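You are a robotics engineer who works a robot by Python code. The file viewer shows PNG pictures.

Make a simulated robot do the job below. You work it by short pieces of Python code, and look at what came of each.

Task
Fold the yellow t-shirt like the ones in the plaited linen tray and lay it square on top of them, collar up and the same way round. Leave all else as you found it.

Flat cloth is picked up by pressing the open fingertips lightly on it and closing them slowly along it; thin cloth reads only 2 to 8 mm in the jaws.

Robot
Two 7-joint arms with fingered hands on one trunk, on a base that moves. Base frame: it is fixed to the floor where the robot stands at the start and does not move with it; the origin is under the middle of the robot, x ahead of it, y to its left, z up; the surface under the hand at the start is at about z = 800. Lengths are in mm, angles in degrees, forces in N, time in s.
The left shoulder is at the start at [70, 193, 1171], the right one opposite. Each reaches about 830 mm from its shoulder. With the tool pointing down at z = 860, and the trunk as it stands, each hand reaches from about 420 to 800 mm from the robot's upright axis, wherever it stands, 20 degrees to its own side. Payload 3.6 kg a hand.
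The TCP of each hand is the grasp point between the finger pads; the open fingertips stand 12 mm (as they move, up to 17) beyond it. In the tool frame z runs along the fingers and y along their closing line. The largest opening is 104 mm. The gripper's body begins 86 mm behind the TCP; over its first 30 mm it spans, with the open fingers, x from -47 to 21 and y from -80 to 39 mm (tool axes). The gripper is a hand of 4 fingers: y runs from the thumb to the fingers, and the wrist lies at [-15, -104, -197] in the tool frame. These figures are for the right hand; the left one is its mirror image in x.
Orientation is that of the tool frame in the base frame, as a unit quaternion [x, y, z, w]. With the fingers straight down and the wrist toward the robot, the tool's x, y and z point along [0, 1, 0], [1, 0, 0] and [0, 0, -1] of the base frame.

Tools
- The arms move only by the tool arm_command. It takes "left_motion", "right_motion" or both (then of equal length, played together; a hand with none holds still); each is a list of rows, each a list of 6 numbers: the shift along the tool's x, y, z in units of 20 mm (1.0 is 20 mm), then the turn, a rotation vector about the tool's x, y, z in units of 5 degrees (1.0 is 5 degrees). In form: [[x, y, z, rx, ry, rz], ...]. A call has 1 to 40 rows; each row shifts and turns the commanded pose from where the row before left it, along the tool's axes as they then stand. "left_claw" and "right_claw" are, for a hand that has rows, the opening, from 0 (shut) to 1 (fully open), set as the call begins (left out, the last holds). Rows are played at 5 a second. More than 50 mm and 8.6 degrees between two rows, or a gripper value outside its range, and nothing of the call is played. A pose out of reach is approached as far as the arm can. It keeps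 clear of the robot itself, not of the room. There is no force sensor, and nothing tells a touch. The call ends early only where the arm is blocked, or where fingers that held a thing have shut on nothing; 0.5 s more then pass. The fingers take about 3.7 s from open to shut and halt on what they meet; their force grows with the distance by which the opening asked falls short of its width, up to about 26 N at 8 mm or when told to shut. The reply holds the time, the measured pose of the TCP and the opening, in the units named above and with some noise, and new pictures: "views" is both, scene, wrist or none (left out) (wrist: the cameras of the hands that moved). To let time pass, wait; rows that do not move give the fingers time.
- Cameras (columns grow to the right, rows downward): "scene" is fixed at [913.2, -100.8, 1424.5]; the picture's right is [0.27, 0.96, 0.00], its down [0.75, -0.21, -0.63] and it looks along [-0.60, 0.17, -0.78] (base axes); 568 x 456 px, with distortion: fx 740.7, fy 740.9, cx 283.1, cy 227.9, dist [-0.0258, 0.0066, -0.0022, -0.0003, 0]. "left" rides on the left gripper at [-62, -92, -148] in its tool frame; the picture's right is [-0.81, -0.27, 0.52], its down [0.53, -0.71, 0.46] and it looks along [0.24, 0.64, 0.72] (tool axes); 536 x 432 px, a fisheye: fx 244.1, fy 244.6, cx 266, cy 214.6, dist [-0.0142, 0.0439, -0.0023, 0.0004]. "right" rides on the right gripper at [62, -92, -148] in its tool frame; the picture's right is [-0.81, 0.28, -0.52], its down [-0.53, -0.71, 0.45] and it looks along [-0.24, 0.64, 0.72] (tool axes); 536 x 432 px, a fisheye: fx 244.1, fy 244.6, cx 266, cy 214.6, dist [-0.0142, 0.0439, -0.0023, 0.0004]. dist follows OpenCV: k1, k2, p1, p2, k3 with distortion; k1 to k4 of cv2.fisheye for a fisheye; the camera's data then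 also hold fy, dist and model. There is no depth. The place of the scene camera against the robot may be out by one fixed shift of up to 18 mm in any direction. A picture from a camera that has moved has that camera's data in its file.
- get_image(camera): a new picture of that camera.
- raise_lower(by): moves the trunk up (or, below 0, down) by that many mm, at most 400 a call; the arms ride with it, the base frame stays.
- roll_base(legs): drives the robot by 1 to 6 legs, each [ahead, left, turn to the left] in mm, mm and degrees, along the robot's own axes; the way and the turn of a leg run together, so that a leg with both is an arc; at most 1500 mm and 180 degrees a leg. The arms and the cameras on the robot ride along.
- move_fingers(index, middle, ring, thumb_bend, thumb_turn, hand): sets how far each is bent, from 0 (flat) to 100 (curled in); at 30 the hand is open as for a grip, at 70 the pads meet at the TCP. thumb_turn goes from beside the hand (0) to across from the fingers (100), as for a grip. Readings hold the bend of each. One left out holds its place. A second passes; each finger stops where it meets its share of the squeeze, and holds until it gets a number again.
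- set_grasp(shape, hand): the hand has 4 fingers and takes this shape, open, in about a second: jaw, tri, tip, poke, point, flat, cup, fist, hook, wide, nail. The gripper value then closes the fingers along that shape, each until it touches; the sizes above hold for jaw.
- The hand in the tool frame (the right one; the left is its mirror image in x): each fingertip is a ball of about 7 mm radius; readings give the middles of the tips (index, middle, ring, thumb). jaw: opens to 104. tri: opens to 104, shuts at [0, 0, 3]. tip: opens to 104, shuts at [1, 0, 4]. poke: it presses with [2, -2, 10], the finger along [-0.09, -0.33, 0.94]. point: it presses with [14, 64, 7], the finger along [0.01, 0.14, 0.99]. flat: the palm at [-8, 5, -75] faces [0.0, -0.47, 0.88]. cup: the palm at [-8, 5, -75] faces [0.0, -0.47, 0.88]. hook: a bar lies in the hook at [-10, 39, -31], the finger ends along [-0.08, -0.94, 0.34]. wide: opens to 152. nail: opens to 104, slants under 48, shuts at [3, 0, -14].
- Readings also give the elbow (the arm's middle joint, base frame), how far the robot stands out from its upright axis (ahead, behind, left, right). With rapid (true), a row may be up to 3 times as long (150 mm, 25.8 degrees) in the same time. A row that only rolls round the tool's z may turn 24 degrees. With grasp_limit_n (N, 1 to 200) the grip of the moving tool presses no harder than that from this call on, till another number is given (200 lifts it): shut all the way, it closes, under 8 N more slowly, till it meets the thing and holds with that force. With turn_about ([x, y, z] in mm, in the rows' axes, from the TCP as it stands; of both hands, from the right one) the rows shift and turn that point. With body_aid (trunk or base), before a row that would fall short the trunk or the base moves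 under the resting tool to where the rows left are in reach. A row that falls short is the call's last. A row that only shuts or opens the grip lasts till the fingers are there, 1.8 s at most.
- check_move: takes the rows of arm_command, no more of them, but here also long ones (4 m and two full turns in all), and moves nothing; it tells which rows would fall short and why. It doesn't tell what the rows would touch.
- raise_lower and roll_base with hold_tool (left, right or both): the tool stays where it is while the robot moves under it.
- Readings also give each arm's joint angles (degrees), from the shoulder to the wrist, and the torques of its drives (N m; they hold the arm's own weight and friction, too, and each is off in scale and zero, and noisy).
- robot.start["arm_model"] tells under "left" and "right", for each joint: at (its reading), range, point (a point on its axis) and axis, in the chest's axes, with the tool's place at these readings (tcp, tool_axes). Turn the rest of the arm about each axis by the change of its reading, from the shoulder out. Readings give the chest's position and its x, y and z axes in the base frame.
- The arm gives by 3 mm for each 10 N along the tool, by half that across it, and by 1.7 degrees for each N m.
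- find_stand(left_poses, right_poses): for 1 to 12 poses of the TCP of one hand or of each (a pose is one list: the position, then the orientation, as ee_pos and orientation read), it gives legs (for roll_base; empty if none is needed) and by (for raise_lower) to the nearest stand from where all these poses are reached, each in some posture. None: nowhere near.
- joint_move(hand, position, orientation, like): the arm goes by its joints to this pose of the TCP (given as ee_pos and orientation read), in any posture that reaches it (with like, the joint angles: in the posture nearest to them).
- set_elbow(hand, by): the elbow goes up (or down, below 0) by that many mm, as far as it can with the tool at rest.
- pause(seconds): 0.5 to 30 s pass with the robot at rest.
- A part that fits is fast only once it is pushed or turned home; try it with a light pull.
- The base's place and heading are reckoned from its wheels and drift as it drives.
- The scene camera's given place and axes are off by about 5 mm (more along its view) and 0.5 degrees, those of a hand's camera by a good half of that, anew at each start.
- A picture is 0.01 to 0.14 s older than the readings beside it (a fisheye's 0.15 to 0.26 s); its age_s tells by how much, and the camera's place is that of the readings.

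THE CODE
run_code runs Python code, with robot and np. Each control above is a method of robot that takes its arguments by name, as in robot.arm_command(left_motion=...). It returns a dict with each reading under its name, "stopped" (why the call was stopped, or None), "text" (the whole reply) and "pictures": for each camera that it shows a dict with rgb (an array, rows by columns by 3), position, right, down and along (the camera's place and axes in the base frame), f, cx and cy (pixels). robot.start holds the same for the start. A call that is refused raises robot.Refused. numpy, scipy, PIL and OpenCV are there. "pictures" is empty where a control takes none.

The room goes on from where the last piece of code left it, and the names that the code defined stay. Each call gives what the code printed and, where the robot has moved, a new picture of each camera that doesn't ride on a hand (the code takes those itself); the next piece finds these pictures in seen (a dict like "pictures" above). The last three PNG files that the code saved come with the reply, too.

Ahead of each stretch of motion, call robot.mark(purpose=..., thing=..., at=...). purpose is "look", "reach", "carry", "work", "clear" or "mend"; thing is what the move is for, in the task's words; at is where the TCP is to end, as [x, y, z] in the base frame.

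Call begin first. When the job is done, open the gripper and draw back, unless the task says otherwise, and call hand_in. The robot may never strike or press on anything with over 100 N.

Request:
begin()

```text
The code runs in /workdir/runs/start0.
t: 0.0
left_ee_pos: [584.4, 110.8, 972.4]
left_orientation: [0.707, 0.707, 0.0, 0.0]
left_opening: 103.7
left_shape: jaw
left_bend: [30.0, 30.0, 30.0, 30.0, 97.0]
left_fingertips: [[-6.4, 57.9, 2.9], [10.7, 59.5, 3.7], [28.7, 60.1, -0.3], [-0.2, -58.9, 2.5]]
left_joint angles: [77.1, 19.9, -32.4, 104.0, 23.9, -102.9, 35.9]
left_joint torques: [15.47, 0.5, 3.93, 2.69, -0.31, 0.34, -0.1]
left_elbow: [312.0, 284.0, 995.0]
right_ee_pos: [393.8, -282.2, 961.6]
right_orientation: [0.706, 0.708, 0.001, 0.001]
right_opening: 103.7
right_shape: jaw
right_bend: [30.0, 30.0, 30.0, 30.0, 97.0]
right_fingertips: [[5.5, 58.2, 2.9], [-11.2, 59.1, 4.5], [-28.3, 59.4, 0.3], [-0.3, -59.2, 2.1]]
right_joint angles: [31.0, 101.9, -11.8, 143.7, 55.2, -56.0, 67.0]
right_joint torques: [6.32, 9.56, 5.2, -0.47, -0.34, 0.28, 0.03]
right_elbow: [95.0, -499.0, 1231.0]
trunk travel left (down, up): [-405.0, 132.0]
robot x, y, heading: [2.5, 1.1, 0.2]
stands out: [660.0, 260.0, 360.0, 570.0]
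chest position: [52.0, -0.0, 1180.7]
chest axes: [[0.8839, 0.0, -0.4676], [0.0, 1.0, 0.0], [0.4676, 0.0, 0.8839]]
at 0 s; pictures: scene
```

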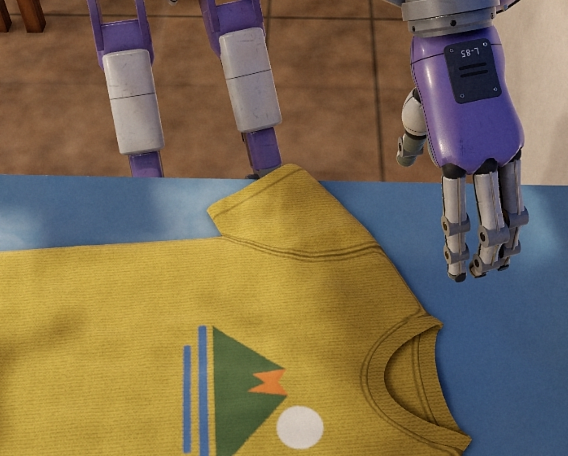

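```python
from PIL import Image
import json
print(robot.start.keys())
print({k:v for k,v in robot.start.items() if k not in ('pictures',)})
for c in ['scene','left','right']:
    r=robot.get_image(camera=c)
    p=r['pictures'][c]
    print(c,{k:v for k,v in p.items() if k!='rgb'})
    Image.fromarray(p['rgb']).resize((p['rgb'].shape[1]*2,p['rgb'].shape[0]*2),Image.LANCZOS).save(f'{c}0.png')
```

```text
dict_keys(['stopped', 'text', 't', 'left_ee_pos', 'left_orientation', 'left_opening', 'left_shape', 'left_bend', 'left_fingertips', 'left_joint angles', 'left_joint torques', 'left_elbow', 'right_ee_pos', 'right_orientation', 'right_opening', 'right_shape', 'right_bend', 'right_fingertips', 'right_joint angles', 'right_joint torques', 'right_elbow', 'trunk travel left (down, up)', 'robot x, y, heading', 'stands out', 'chest position', 'chest axes', 'pictures', 'arm_model'])
{'stopped': None, 'text': 't: 0.0\nleft_ee_pos: [584.4, 110.8, 972.4]\nleft_orientation: [0.707, 0.707, 0.0, 0.0]\nleft_opening: 103.7\nleft_shape: jaw\nleft_bend: [30.0, 30.0, 30.0, 30.0, 97.0]\nleft_fingertips: [[-6.4, 57.9, 2.9], [10.7, 59.5, 3.7], [28.7, 60.1, -0.3], [-0.2, -58.9, 2.5]]\nleft_joint angles: [77.1, 19.9, -32.4, 104.0, 23.9, -102.9, 35.9]\nleft_joint torques: [15.47, 0.5, 3.93, 2.69, -0.31, 0.34, -0.1]\nleft_elbow: [312.0, 284.0, 995.0]\nright_ee_pos: [393.8, -282.2, 961.6]\nright_orientation: [0.706, 0.708, 0.001, 0.001]\nright_opening: 103.7\nright_shape: jaw\nright_bend: [30.0, 30.0, 30.0, 30.0, 97.0]\nright_fingertips: [[5.5, 58.2, 2.9], [-11.2, 59.1, 4.5], [-28.3, 59.4, 0.3], [-0.3, -59.2, 2.1]]\nright_joint angles: [31.0, 101.9, -11.8, 143.7, 55.2, -56.0, 67.0]\nright_joint torques: [6.32, 9.56, 5.2, -0.47, -0.34, 0.28, 0.03]\nright_elbow: [95.0, -499.0, 1231.0]\ntrunk travel left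 (down, up): [-405.0, 132.0]\nrobot x, y, heading: [2.5, 1.1, 0.2]\nstands out: [660.0, 260.0, 360.0, 570.0]\nchest position: [52.0, -0.0, 1180.7]\nchest axes: [[0.8839, 0.0, -0.4676], [0.0, 1.0, 0.0], [0.4676, 0.0, 0.8839]]', 't': 0.0, 'left_ee_pos': [584.4, 110.8, 972.4], 'left_orientation': [0.707, 0.707, 0.0, 0.0], 'left_opening': 103.7, 'left_shape': 'jaw', 'left_bend': [30.0, 30.0, 30.0, 30.0, 97.0], 'left_fingertips': [[-6.4, 57.9, 2.9], [10.7, 59.5, 3.7], [28.7, 60.1, -0.3], [-0.2, -58.9, 2.5]], 'left_joint angles': [77.1, 19.9, -32.4, 104.0, 23.9, -102.9, 35.9], 'left_joint torques': [15.47, 0.5, 3.93, 2.69, -0.31, 0.34, -0.1], 'left_elbow': [312.0, 284.0, 995.0], 'right_ee_pos': [393.8, -282.2, 961.6], 'right_orientation': [0.706, 0.708, 0.001, 0.001], 'right_opening': 103.7, 'right_shape': 'jaw', 'right_bend': [30.0, 30.0, 30.0, 30.0, 97.0], 'right_fingertips': [[5.5, 58.2, 2.9], [-11.2, 59.1, 4.5], [-28.3, 59.4, 0.3], [-0.3, -59.2, 2.1]], 'right_joint angles': [31.0, 101.9, -11.8, 143.7, 55.2, -56.0, 67.0], 'right_joint torques': [6.32, 9.56, 5.2, -0.47, -0.34, 0.28, 0.03], 'right_elbow': [95.0, -499.0, 1231.0], 'trunk travel left (down, up)': [-405.0, 132.0], 'robot x, y, heading': [2.5, 1.1, 0.2], 'stands out': [660.0, 260.0, 360.0, 570.0], 'chest position': [52.0, -0.0, 1180.7], 'chest axes': [[0.8839, 0.0, -0.4676], [0.0, 1.0, 0.0], [0.4676, 0.0, 0.8839]], 'arm_model': {'left': {'at': [77.13, 19.92, -32.41, 104.03, 23.88, -102.93, 35.91], 'range': [[-66.0, 170.0], [-23.0, 147.0], [-147.0, 147.0], [2.0, 144.0], [-164.0, 164.0], [-115.0, 115.0], [-172.0, 172.0]], 'point': [[20.0, 124.6, 0.0], [20.0, 192.6, 0.0], [105.8, 224.5, -19.6], [316.6, 284.2, -42.5], [357.4, 237.6, 31.7], [383.4, 125.7, 190.3], [433.2, 125.8, 167.0]], 'axis': [[0.0, -1.0, 0.0], [0.2227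, 0.0, 0.9749], [-0.9165, -0.3408, 0.2093], [0.1611, -0.7937, -0.5866], [-0.1329, 0.5715, -0.8098], [-0.2486, -0.8101, -0.5309], [-0.9054, -0.0004, 0.4246]], 'slides': [False, False, False, False, False, False, False], 'tcp': [568.0, 110.8, 64.8], 'tool_axes': [[-0.0005, 1.0, 0.0], [0.884, 0.0005, 0.4676], [0.4676, 0.0002, -0.884]]}, 'right': {'at': [31.05, 101.87, -11.83, 143.67, 55.23, -55.96, 67.01], 'range': [[-66.0, 170.0], [-23.0, 147.0], [-147.0, 147.0], [2.0, 144.0], [-164.0, 164.0], [-115.0, 115.0], [-172.0, 172.0]], 'point': [[20.0, -124.6, 0.0], [20.0, -192.6, 0.0], [10.1, -284.2, 16.5], [14.4, -499.2, 64.7], [94.0, -446.7, 80.6], [220.0, -297.2, 91.4], [269.8, -297.2, 68.1]], 'axis': [[0.0, -1.0, 0.0], [-0.8568, 0.0, -0.5157], [-0.1061, -0.9786, 0.1762], [-0.3183, 0.2013, 0.9264], [0.6435, 0.7634, 0.0552], [0.3903, -0.3893, 0.8343], [0.9058, 0.0003, -0.4236]], 'slides': [False, False, False, False, False, False, False], 'tcp': [404.7, -282.2, -33.9], 'tool_axes': [[-0.0009, 1.0, -0.0012], [0.8835, 0.0014, 0.4685], [0.4685, -0.0006, -0.8835]]}}}
scene {'position': array([ 913.2, -100.8, 1424.5]), 'right': array([0.2672, 0.9636, 0.    ]), 'down': array([ 0.752 , -0.2085, -0.6253]), 'along': array([-0.6026,  0.1671, -0.7804]), 'f': 740.7, 'cx': 283.1, 'cy': 227.9, 'fy': 740.9, 'dist': array([-0.0258,  0.0066, -0.0022, -0.0003,  0.    ]), 'model': 'radial', 'age_s': 0.024}
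left {'position': array([ 492.2,   50.4, 1120.8]), 'right': array([-0.2735, -0.8106, -0.5179]), 'down': array([-0.7141,  0.5317, -0.4553]), 'along': array([ 0.6444,  0.2453, -0.7243]), 'f': 244.1, 'cx': 266.0, 'cy': 214.6, 'fy': 244.6, 'dist': array([-0.0142,  0.0439, -0.0023,  0.0004]), 'model': 'fisheye', 'age_s': 0.226}
right {'position': array([ 301.1, -220.5, 1110.3]), 'right': array([ 0.2764, -0.8095,  0.518 ]), 'down': array([-0.7113, -0.5347, -0.4563]), 'along': array([ 0.6463, -0.2423, -0.7236]), 'f': 244.1, 'cx': 266.0, 'cy': 214.6, 'fy': 244.6, 'dist': array([-0.0142,  0.0439, -0.0023,  0.0004]), 'model': 'fisheye', 'age_s': 0.214}
at 0 s; pictures: scene0.png, left0.png, right0.png
```

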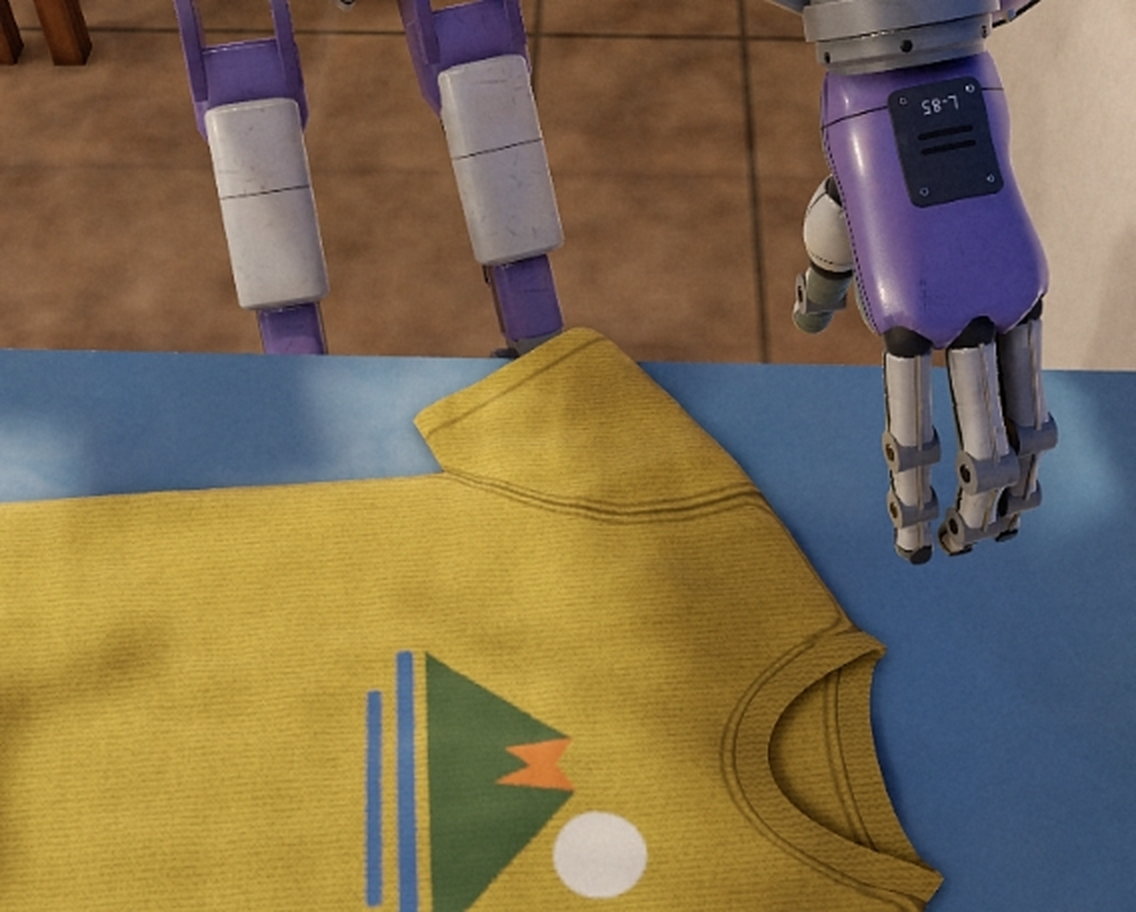

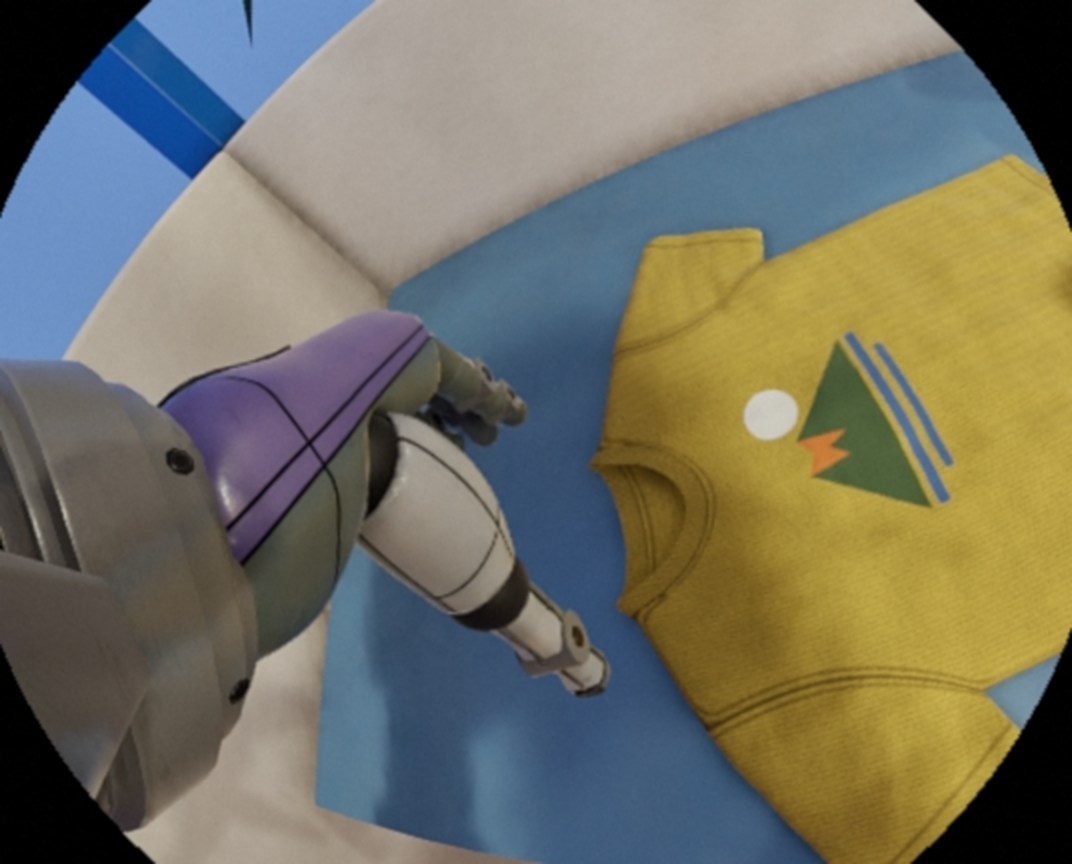

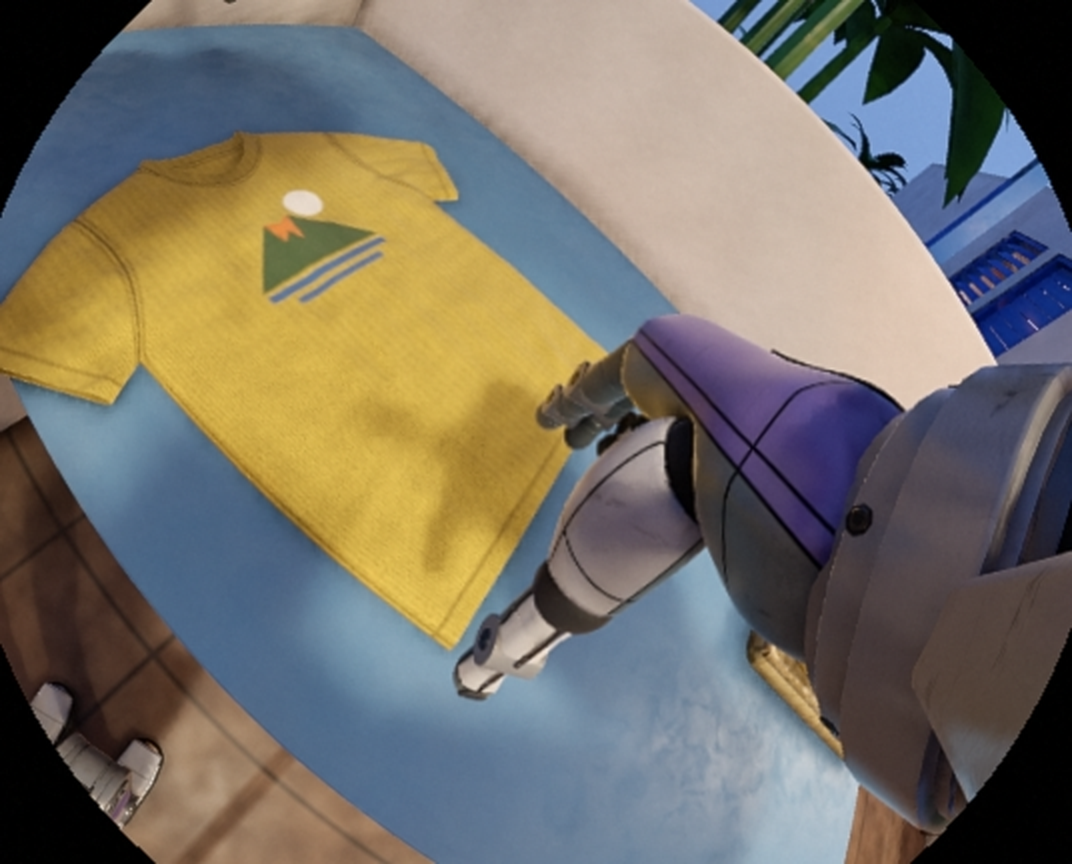

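```python
import cv2
from scipy.spatial.transform import Rotation as Rot
from PIL import ImageDraw
def proj(p,P):
    P=np.asarray(P,float); d=P-p['position']
    x=d@p['right']; y=d@p['down']; z=d@p['along']
    k=p['dist']
    if p['model']=='fisheye':
        r=np.hypot(x,y); th=np.arctan2(r,z)
        thd=th*(1+k[0]*th**2+k[1]*th**4+k[2]*th**6+k[3]*th**8)
        s=thd/np.maximum(r,1e-9)
        u=p['cx']+p['f']*x*s; v=p['cy']+p['fy']*y*s
        ok=th<1.25
    else:
        a=x/z;b=y/z;r2=a*a+b*b
        c=1+k[0]*r2+k[1]*r2**2+k[4]*r2**3
        u=p['cx']+p['f']*(a*c+2*k[2]*a*b+k[3]*(r2+2*a*a)); v=p['cy']+p['fy']*(b*c+k[2]*(r2+2*b*b)+2*k[3]*a*b)
        ok=(z>0)&(r2<1)
    return u,v,ok
def ray(p,u,v):
    K=np.array([[p['f'],0,p['cx']],[0,p['fy'],p['cy']],[0,0,1.]])
    k=p['dist']
    if p['model']=='fisheye':
        a=(u-p['cx'])/p['f'];b=(v-p['cy'])/p['fy'];thd=np.hypot(a,b);th=thd
        for i in range(30):
            f=th*(1+k[0]*th**2+k[1]*th**4+k[2]*th**6+k[3]*th**8)-thd
            df=1+3*k[0]*th**2+5*k[1]*th**4+7*k[2]*th**6+9*k[3]*th**8
            th-=f/df
        s=np.sin(th)/max(thd,1e-9)
        d=a*s*p['right']+b*s*p['down']+np.cos(th)*p['along']
    else:
        a,b=cv2.undistortPoints(np.array([[[u,v]]],float),K,np.array(k,float))[0,0]
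        d=a*p['right']+b*p['down']+p['along']
    return d/np.linalg.norm(d)
def onz(p,u,v,z=800):
    d=ray(p,u,v); return p['position']+d*(z-p['position'][2])/d[2]
def tri(obs):
    A=np.zeros((3,3));b=np.zeros(3)
    for p,u,v in obs:
        d=ray(p,u,v);M=np.eye(3)-np.outer(d,d);A+=M;b+=M@p['position']
    X=np.linalg.solve(A,b)
    res=[np.linalg.norm(np.cross(X-p['position'],ray(p,u,v))) for p,u,v in obs]
    return X,res
def ortho(p,z=800,xr=(200,1000),yr=(-900,400),s=1.0,grid=50,name=None):
    # image up = +x, image left=+y
    xs=np.arange(xr[1],xr[0],-1/s); ys=np.arange(yr[1],yr[0],-1/s)
    X,Y=np.meshgrid(xs,ys,indexing='ij')
    u,v,ok=proj(p,np.stack([X,Y,np.full_like(X,z)],-1))
    u=np.where(ok,u,-10);v=np.where(ok,v,-10)
    im=cv2.remap(p['rgb'],u.astype(np.float32),v.astype(np.float32),cv2.INTER_CUBIC)
    I=Image.fromarray(im)
    if grid:
        D=ImageDraw.Draw(I,'RGBA')
        for x in range(int(np.ceil(xr[0]/grid))*grid,xr[1]+1,grid):
            r=(xr[1]-x)*s; D.line([(0,r),(I.size[0],r)],fill=(255,255,255,110 if x%100==0 else 50)); D.text((2,r+1),str(x),fill=(255,0,0,255))
        for y in range(int(np.ceil(yr[0]/grid))*grid,yr[1]+1,grid):
            c=(yr[1]-y)*s; D.line([(c,0),(c,I.size[1])],fill=(255,255,255,110 if y%100==0 else 50)); D.text((c+2,2),str(y),fill=(255,0,0,255))
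    if name: I.save(name)
    return I
def pic(c):
    return robot.get_image(camera=c)['pictures'][c]
def show(p,name,k=2,box=None):
    I=Image.fromarray(p['rgb'])
    if box: I=I.crop(box)
    I.resize((int(I.size[0]*k),int(I.size[1]*k)),Image.LANCZOS).save(name)
P0={c:pic(c) for c in ['scene','left','right']}
for c in P0: ortho(P0[c],name=f'o_{c}.png')
```

```text
at 0 s; pictures: o_scene.png, o_left.png, o_right.png
```

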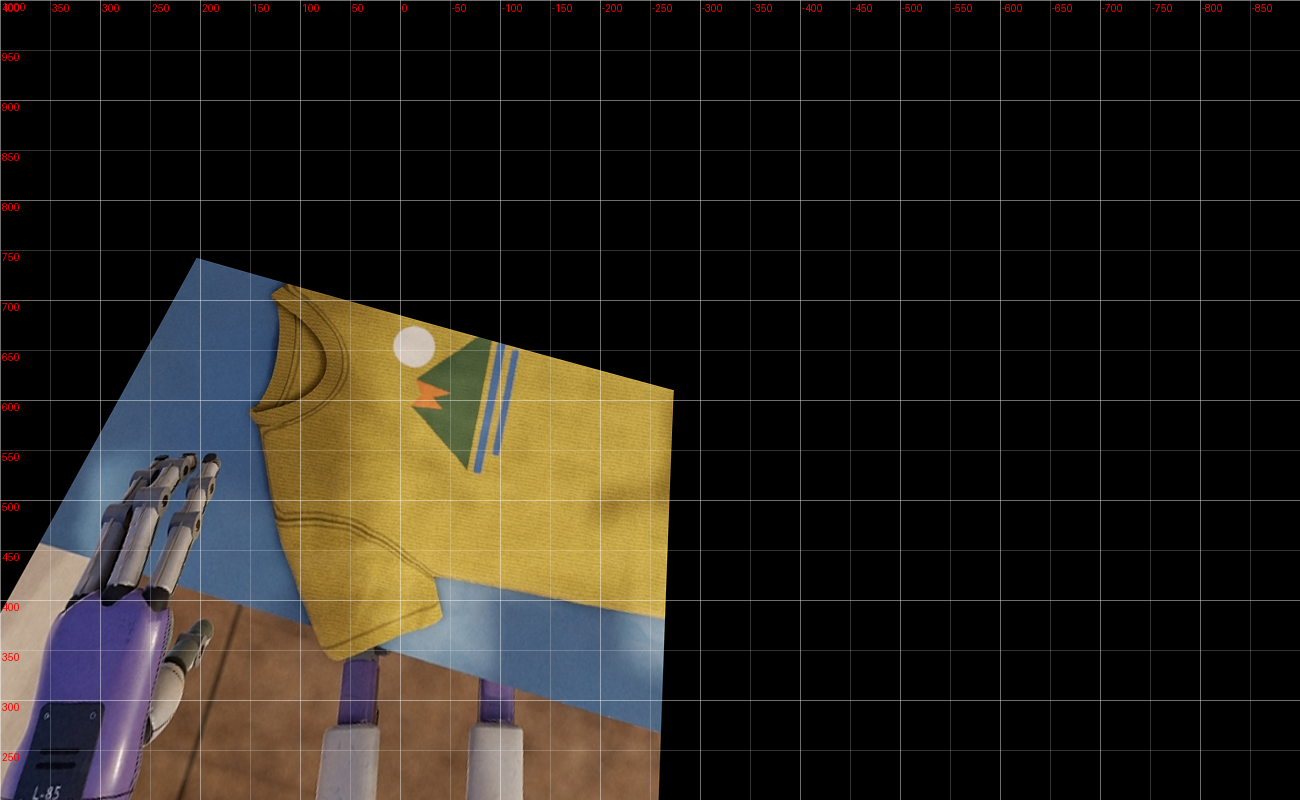

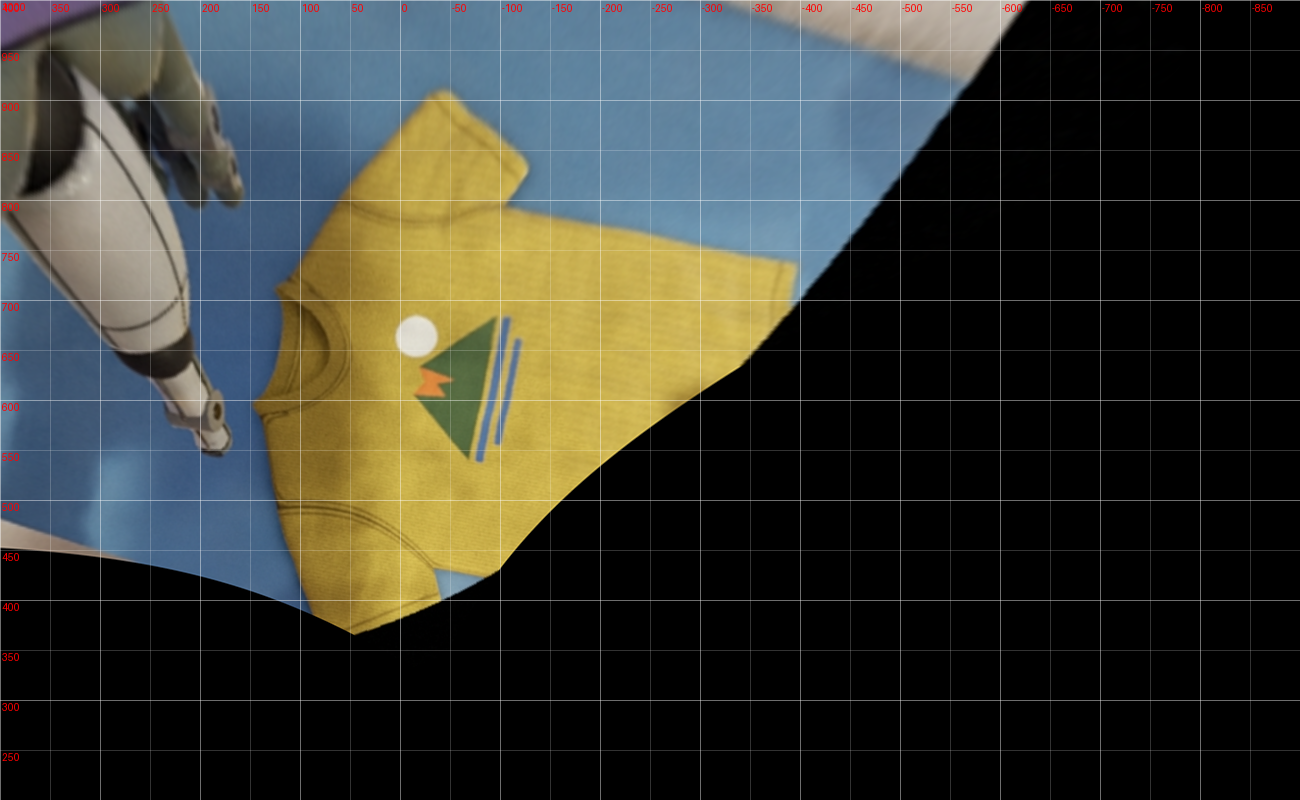

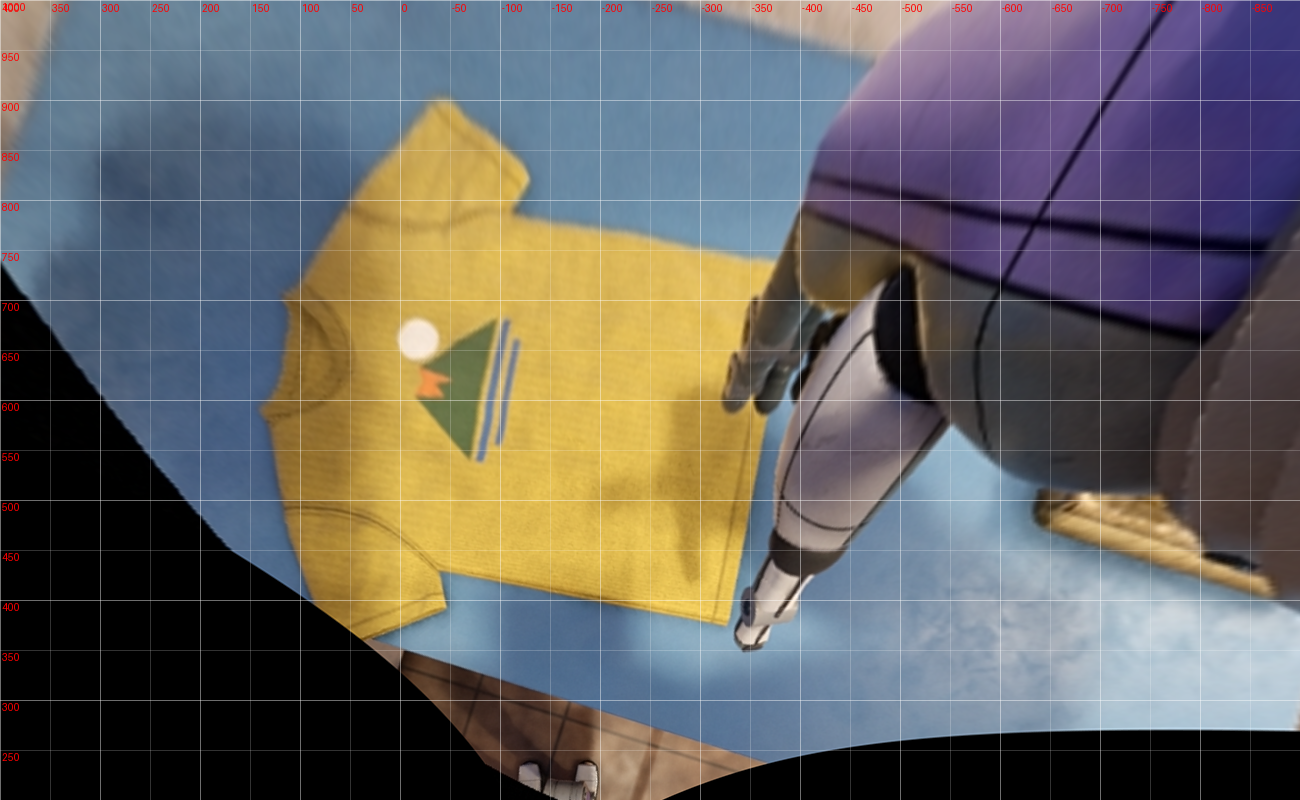

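```python
R0=np.array([[0,1,0],[1,0,0],[0,0,-1.]]).T
def Rz(a): return Rot.from_euler('z',a,degrees=True).as_matrix()
def Rax(ax,a): ax=np.array(ax,float); return Rot.from_rotvec(ax/np.linalg.norm(ax)*np.radians(a)).as_matrix()
def ori(yaw=0,pitch=0,roll=0):
    # pitch>0: fingers point ahead (away from wrist); roll about the heading axis
    return Rz(yaw)@Rax([1,0,0],roll)@Rax([0,1,0],-pitch)@R0
def quat(R): return Rot.from_matrix(R).as_quat().tolist()
last=robot.start
cmd={h:(np.array(last[h+'_ee_pos'],float),Rot.from_quat(last[h+'_orientation']).as_matrix()) for h in ['left','right']}
def meas(h,r=None):
    r=r or last
    return np.array(r[h+'_ee_pos'],float),Rot.from_quat(r[h+'_orientation']).as_matrix()
def resync(r):
    global last
    last=r
    for h in cmd: cmd[h]=meas(h,r)
def interp(a,b,n,ease=False):
    out=[]
    rv=Rot.from_matrix(a[1].T@b[1]).as_rotvec()
    for i in range(1,n+1):
        t=i/n
        if ease: t=0.5*t+0.5*(0.5-0.5*np.cos(np.pi*t))
        out.append((a[0]+(np.array(b[0],float)-a[0])*t,a[1]@Rot.from_rotvec(rv*t).as_matrix()))
    return out
def nsteps(a,b,v=35,w=6):
    return max(1,int(np.ceil(np.linalg.norm(np.array(b[0])-a[0])/v)),int(np.ceil(np.degrees(Rot.from_matrix(a[1].T@b[1]).magnitude())/w)))
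def torows(start,poses):
    rows=[];p,R=start
    for q,S in poses:
        rows.append((R.T@(np.array(q)-p)/20).tolist()+(np.degrees(Rot.from_matrix(R.T@S).as_rotvec())/5).tolist())
        p,R=np.array(q,float),S
    return rows
def path(h,wps,v=35,w=6,start=None):
    a=start or cmd[h];out=[]
    for b in wps:
        b=(np.array(b[0],float),b[1]); out+=interp(a,b,nsteps(a,b,v,w)); a=b
    return out
def brief(r):
    s=f"t={r['t']} stopped={r['stopped']}"
    for h in ['left','right']:
        p,R=meas(h,r)
        s+=f"\n {h}: {p.round(1)} err={(p-cmd[h][0]).round(1)} ang={np.degrees(Rot.from_matrix(R.T@cmd[h][1]).magnitude()):.1f} open={r[h+'_opening']} elbow={r[h+'_elbow']} q={r[h+'_joint angles']}"
    s+=f"\n base={r['robot x, y, heading']} chest={r['chest position']}"
    print(s)
def check(left=None,right=None):
    kw={}
    if left: kw['left_motion']=torows(cmd['left'],left)
    if right: kw['right_motion']=torows(cmd['right'],right)
    return robot.check_move(**kw)['text']
def play(left=None,right=None,lc=None,rc=None,views='none',quiet=False,**kw):
    global last
    if left: kw['left_motion']=torows(cmd['left'],left)
    if right: kw['right_motion']=torows(cmd['right'],right)
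    if lc is not None: kw['left_claw']=lc
    if rc is not None: kw['right_claw']=rc
    if views!='none': kw['views']=views
    r=robot.arm_command(**kw)
    last=r
    if left: cmd['left']=(np.array(left[-1][0],float),left[-1][1])
    if right: cmd['right']=(np.array(right[-1][0],float),right[-1][1])
    if not quiet or r['stopped']: brief(r)
    if r['stopped']: print(r['text'])
    return r
for tgt in [((470,-520,1040),ori(-55)),((450,-560,1050),ori(-60)),((500,-600,1050),ori(-65))]:
    print(tgt[0],check(right=path('right',[tgt])))
```

```text
(470, -520, 1040) every row is in reach
right fingertips at the last pose, as now bent (base frame): [[508.0, -564.0, 1037.0], [494.0, -575.0, 1036.0], [480.0, -584.0, 1040.0], [436.0, -472.0, 1038.0]]
(450, -560, 1050) every row is in reach
right fingertips at the last pose, as now bent (base frame): [[484.0, -607.0, 1047.0], [470.0, -617.0, 1046.0], [455.0, -625.0, 1050.0], [420.0, -509.0, 1048.0]]
(500, -600, 1050) every row is in reach
right fingertips at the last pose, as now bent (base frame): [[530.0, -650.0, 1047.0], [515.0, -658.0, 1046.0], [499.0, -665.0, 1050.0], [475.0, -546.0, 1048.0]]
at 0 s; pictures: scene
```

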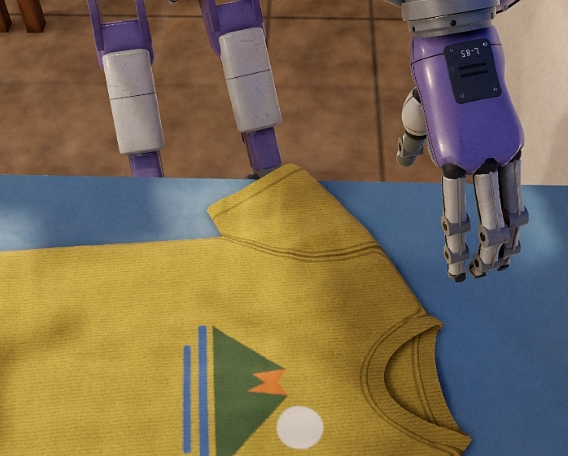

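```python
tgt=((460,-620,1030),ori(-70))
robot.mark(purpose='look',thing='folded t-shirts in the plaited linen tray',at=list(tgt[0]))
r=play(right=path('right',[tgt],v=35,w=6))
PT1=pic('right'); show(PT1,'a.png',2)
ortho(PT1,z=830,xr=(250,1000),yr=(-1200,-400),s=1.3,name='b.png')
```

```text
t=2.9 stopped=None
 left: [584.6 111.  972.3] err=[ 0.2  0.2 -0.1] ang=0.0 open=103.7 elbow=[312.0, 284.0, 995.0] q=[77.1, 19.9, -32.4, 104.0, 23.9, -102.9, 35.9]
 right: [ 459.6 -619.7 1030.4] err=[-0.4  0.3  0.4] ang=0.4 open=103.7 elbow=[129.0, -482.0, 1275.0] q=[12.4, 111.5, 2.4, 85.4, 75.4, -67.1, 77.8]
 base=[2.5, 1.1, 0.2] chest=[52.2, 0.2, 1180.7]
at 3 s; pictures: scene, a.png, b.png
```

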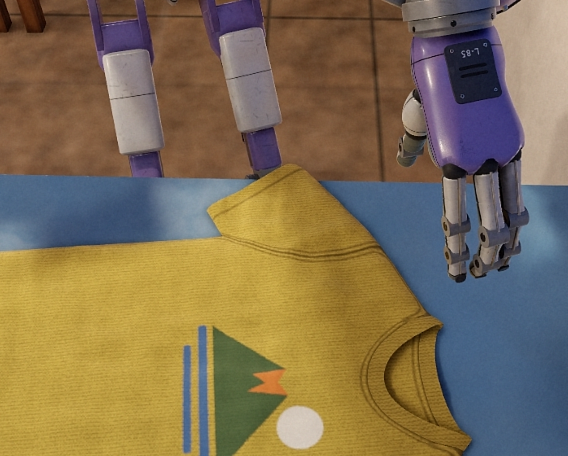

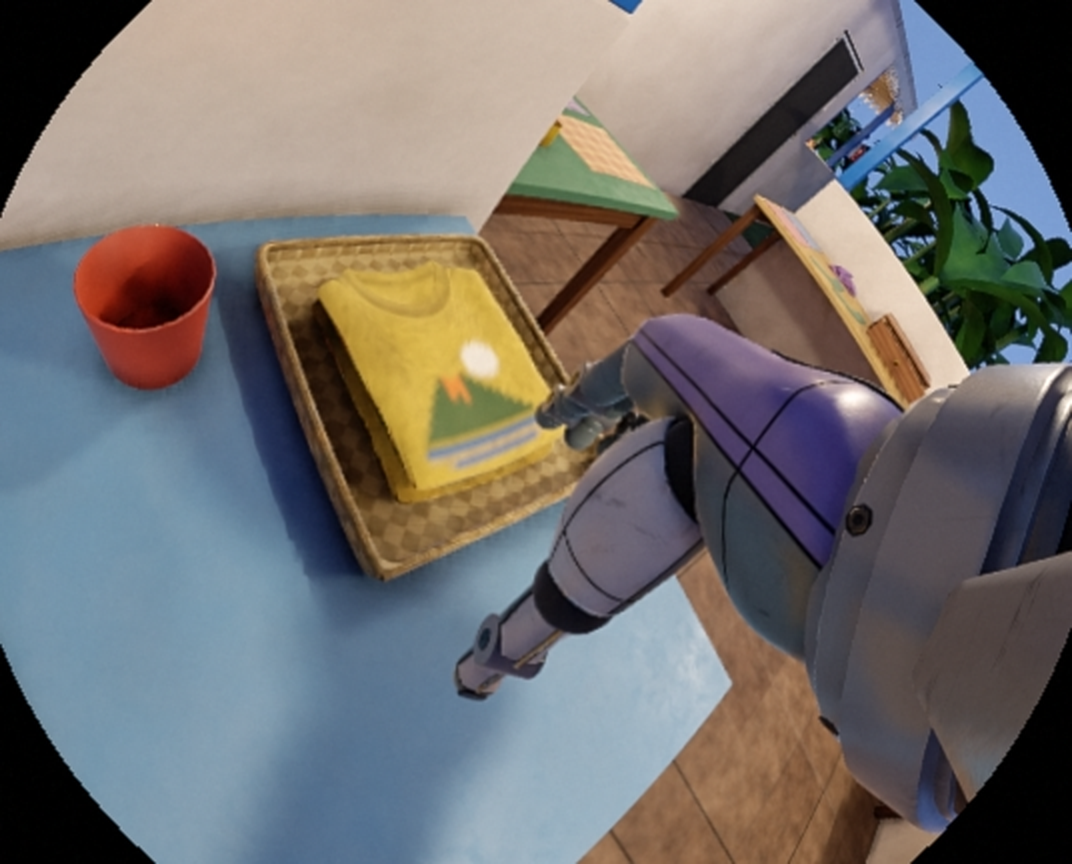

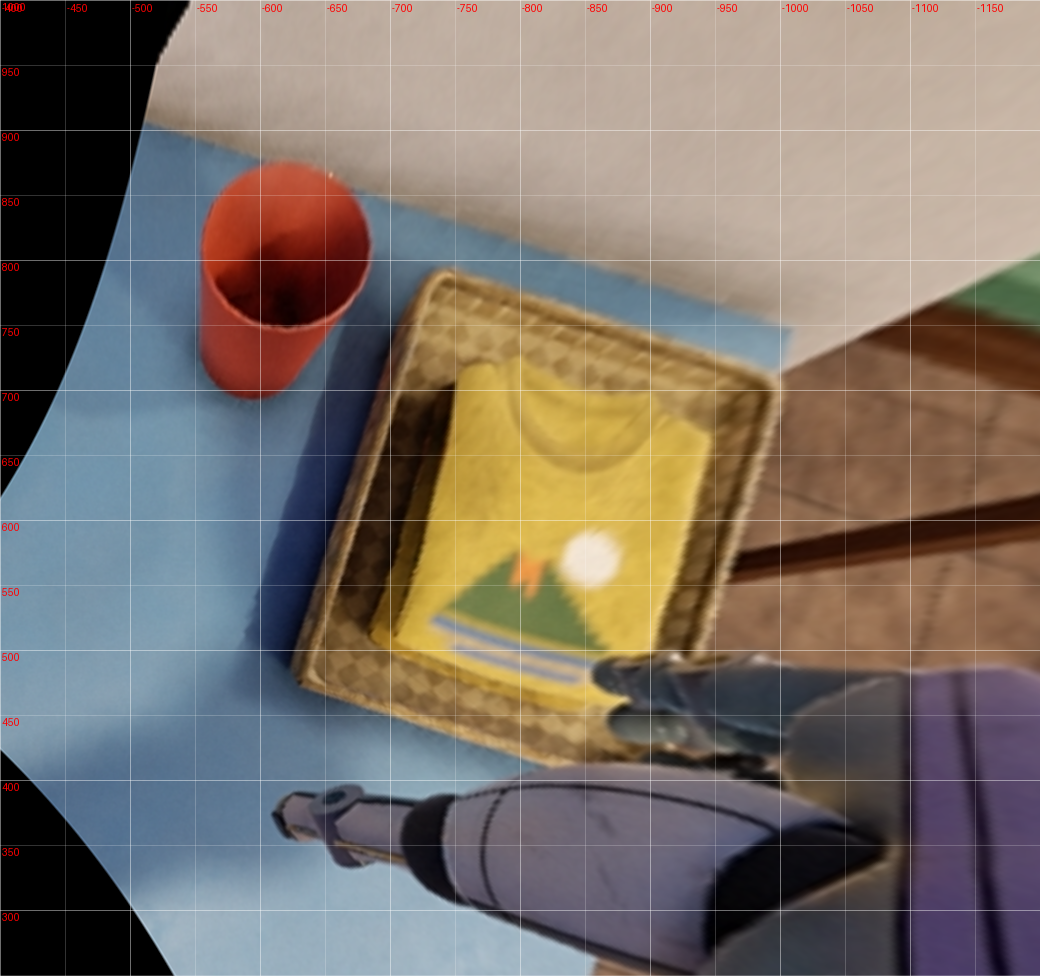

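```python
def avgpic(c,n=6):
    ps=[pic(c) for i in range(n)]
    p=dict(ps[-1]); p['rgb']=np.mean([q['rgb'].astype(float) for q in ps],0).round().astype(np.uint8)
    for k in ['position','right','down','along']: p[k]=np.mean([q[k] for q in ps],0)
    return p
PT1=avgpic('right')
show(PT1,'a.png',6,box=(120,105,310,300))
PS=avgpic('scene')
show(PS,'b.png',5,box=(340,290,500,456))
show(PS,'c.png',5,box=(190,150,400,280))
print(last['t'],robot.get_image(camera='scene').get('t'))
```

```text
2.9 None
at 3 s; pictures: a.png, b.png, c.png
```

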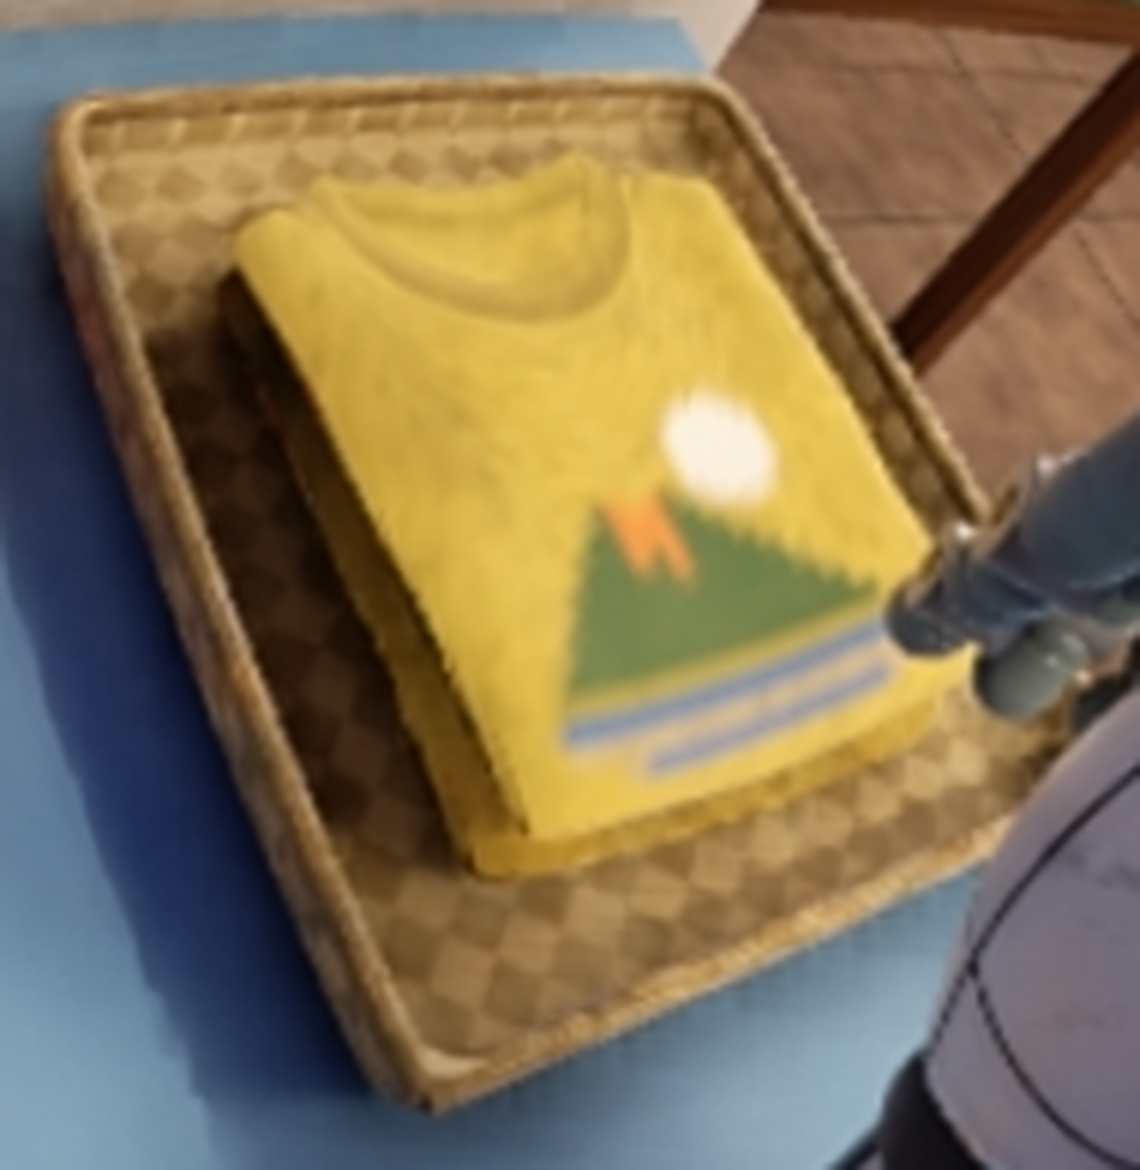

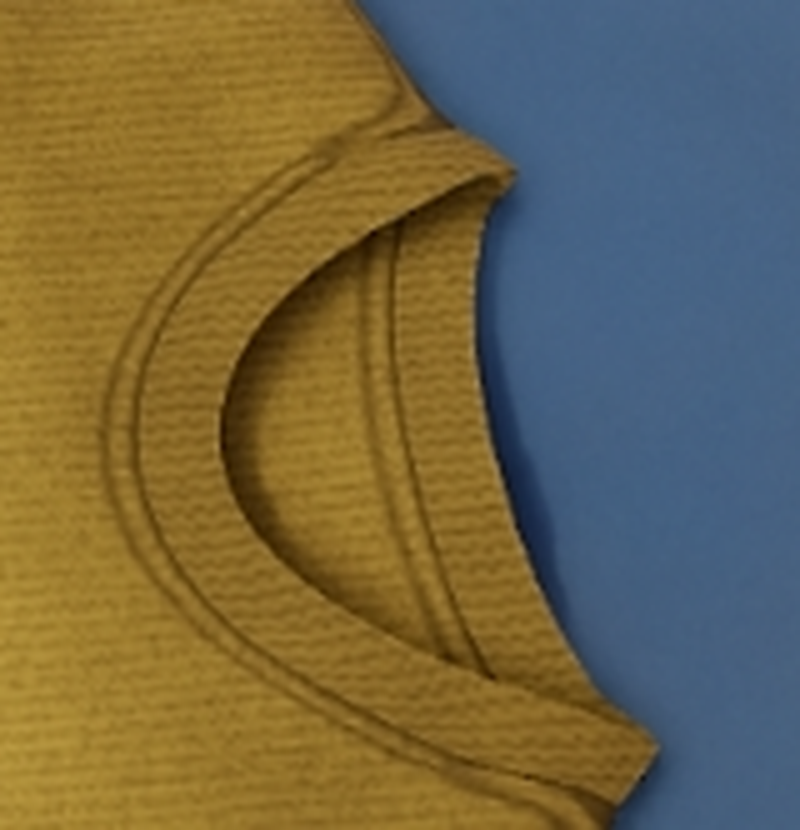

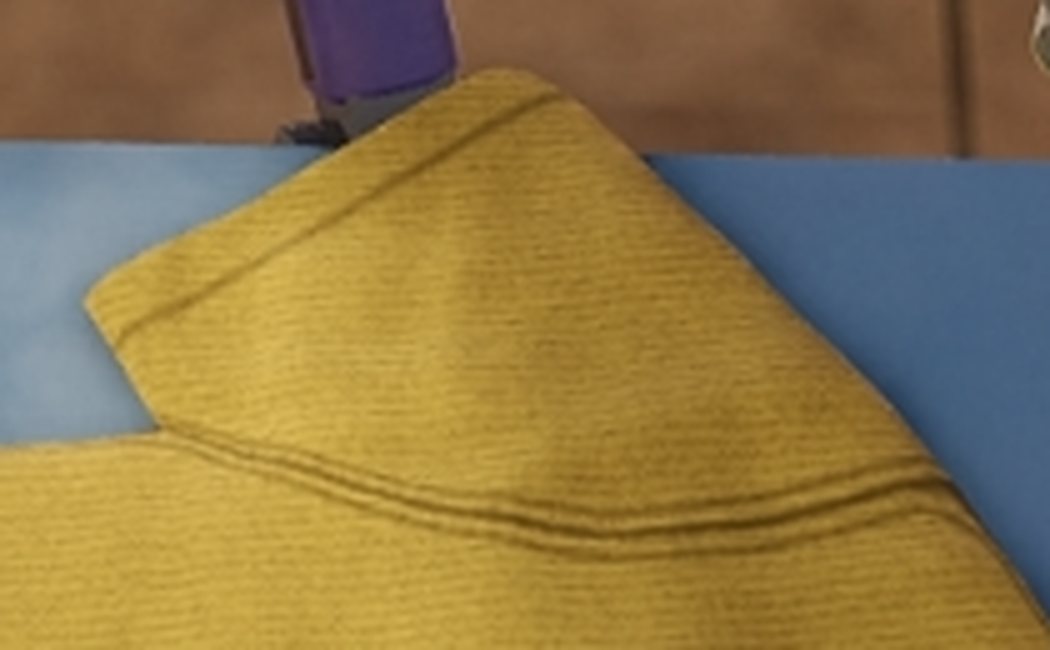

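```python
def blob(p,box,fn):
    x0,y0,x1,y1=box; a=p['rgb'][y0:y1,x0:x1].astype(float)
    m=fn(a); ys,xs=np.nonzero(m); return xs.mean()+x0,ys.mean()+y0,m.sum()
white=lambda a:(a[...,2]>0.72*a[...,0])&(a[...,0]>150)
s_s=blob(P0['scene'],(270,400,330,455),white); s_l=blob(P0['left'],(365,190,402,225),white); s_r=blob(P0['right'],(135,90,167,112),white)
print(s_s,s_l,s_r)
print(tri([(P0['left'],*s_l[:2]),(P0['right'],*s_r[:2])]))
print(tri([(P0['left'],*s_l[:2]),(P0['right'],*s_r[:2]),(P0['scene'],*s_s[:2])]))
for c,s in zip(['scene','left','right'],[s_s,s_l,s_r]): print(c,onz(P0[c],*s[:2],z=805))
ortho(P0['right'],z=803,xr=(300,950),yr=(-450,200),s=1.6,name='a.png')
ortho(P0['left'],z=803,xr=(300,950),yr=(-450,200),s=1.6,name='b.png')
ortho(PT1,z=840,xr=(400,820),yr=(-1020,-600),s=2.5,name='c.png')
```

```text
(np.float64(299.4443717277487), np.float64(427.0628272251309), np.int64(1528)) (np.float64(384.8486590038314), np.float64(206.85249042145594), np.int64(522)) (np.float64(150.98265895953756), np.float64(101.14450867052022), np.int64(173))
(array([664.49980522, -16.15102539, 796.58080669]), [np.float64(0.5265737655553392), np.float64(0.5265737655554613)])
(array([658.32641864, -16.17745648, 803.63265892]), [np.float64(2.9281300273032698), np.float64(3.7458685830862355), np.float64(3.044794075819585)])
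scene [656.16377121 -14.51261308 805.        ]
left [660.52101684 -14.73786287 805.        ]
right [654.0979278  -21.53296114 805.        ]
at 3 s; pictures: a.png, b.png, c.png
```

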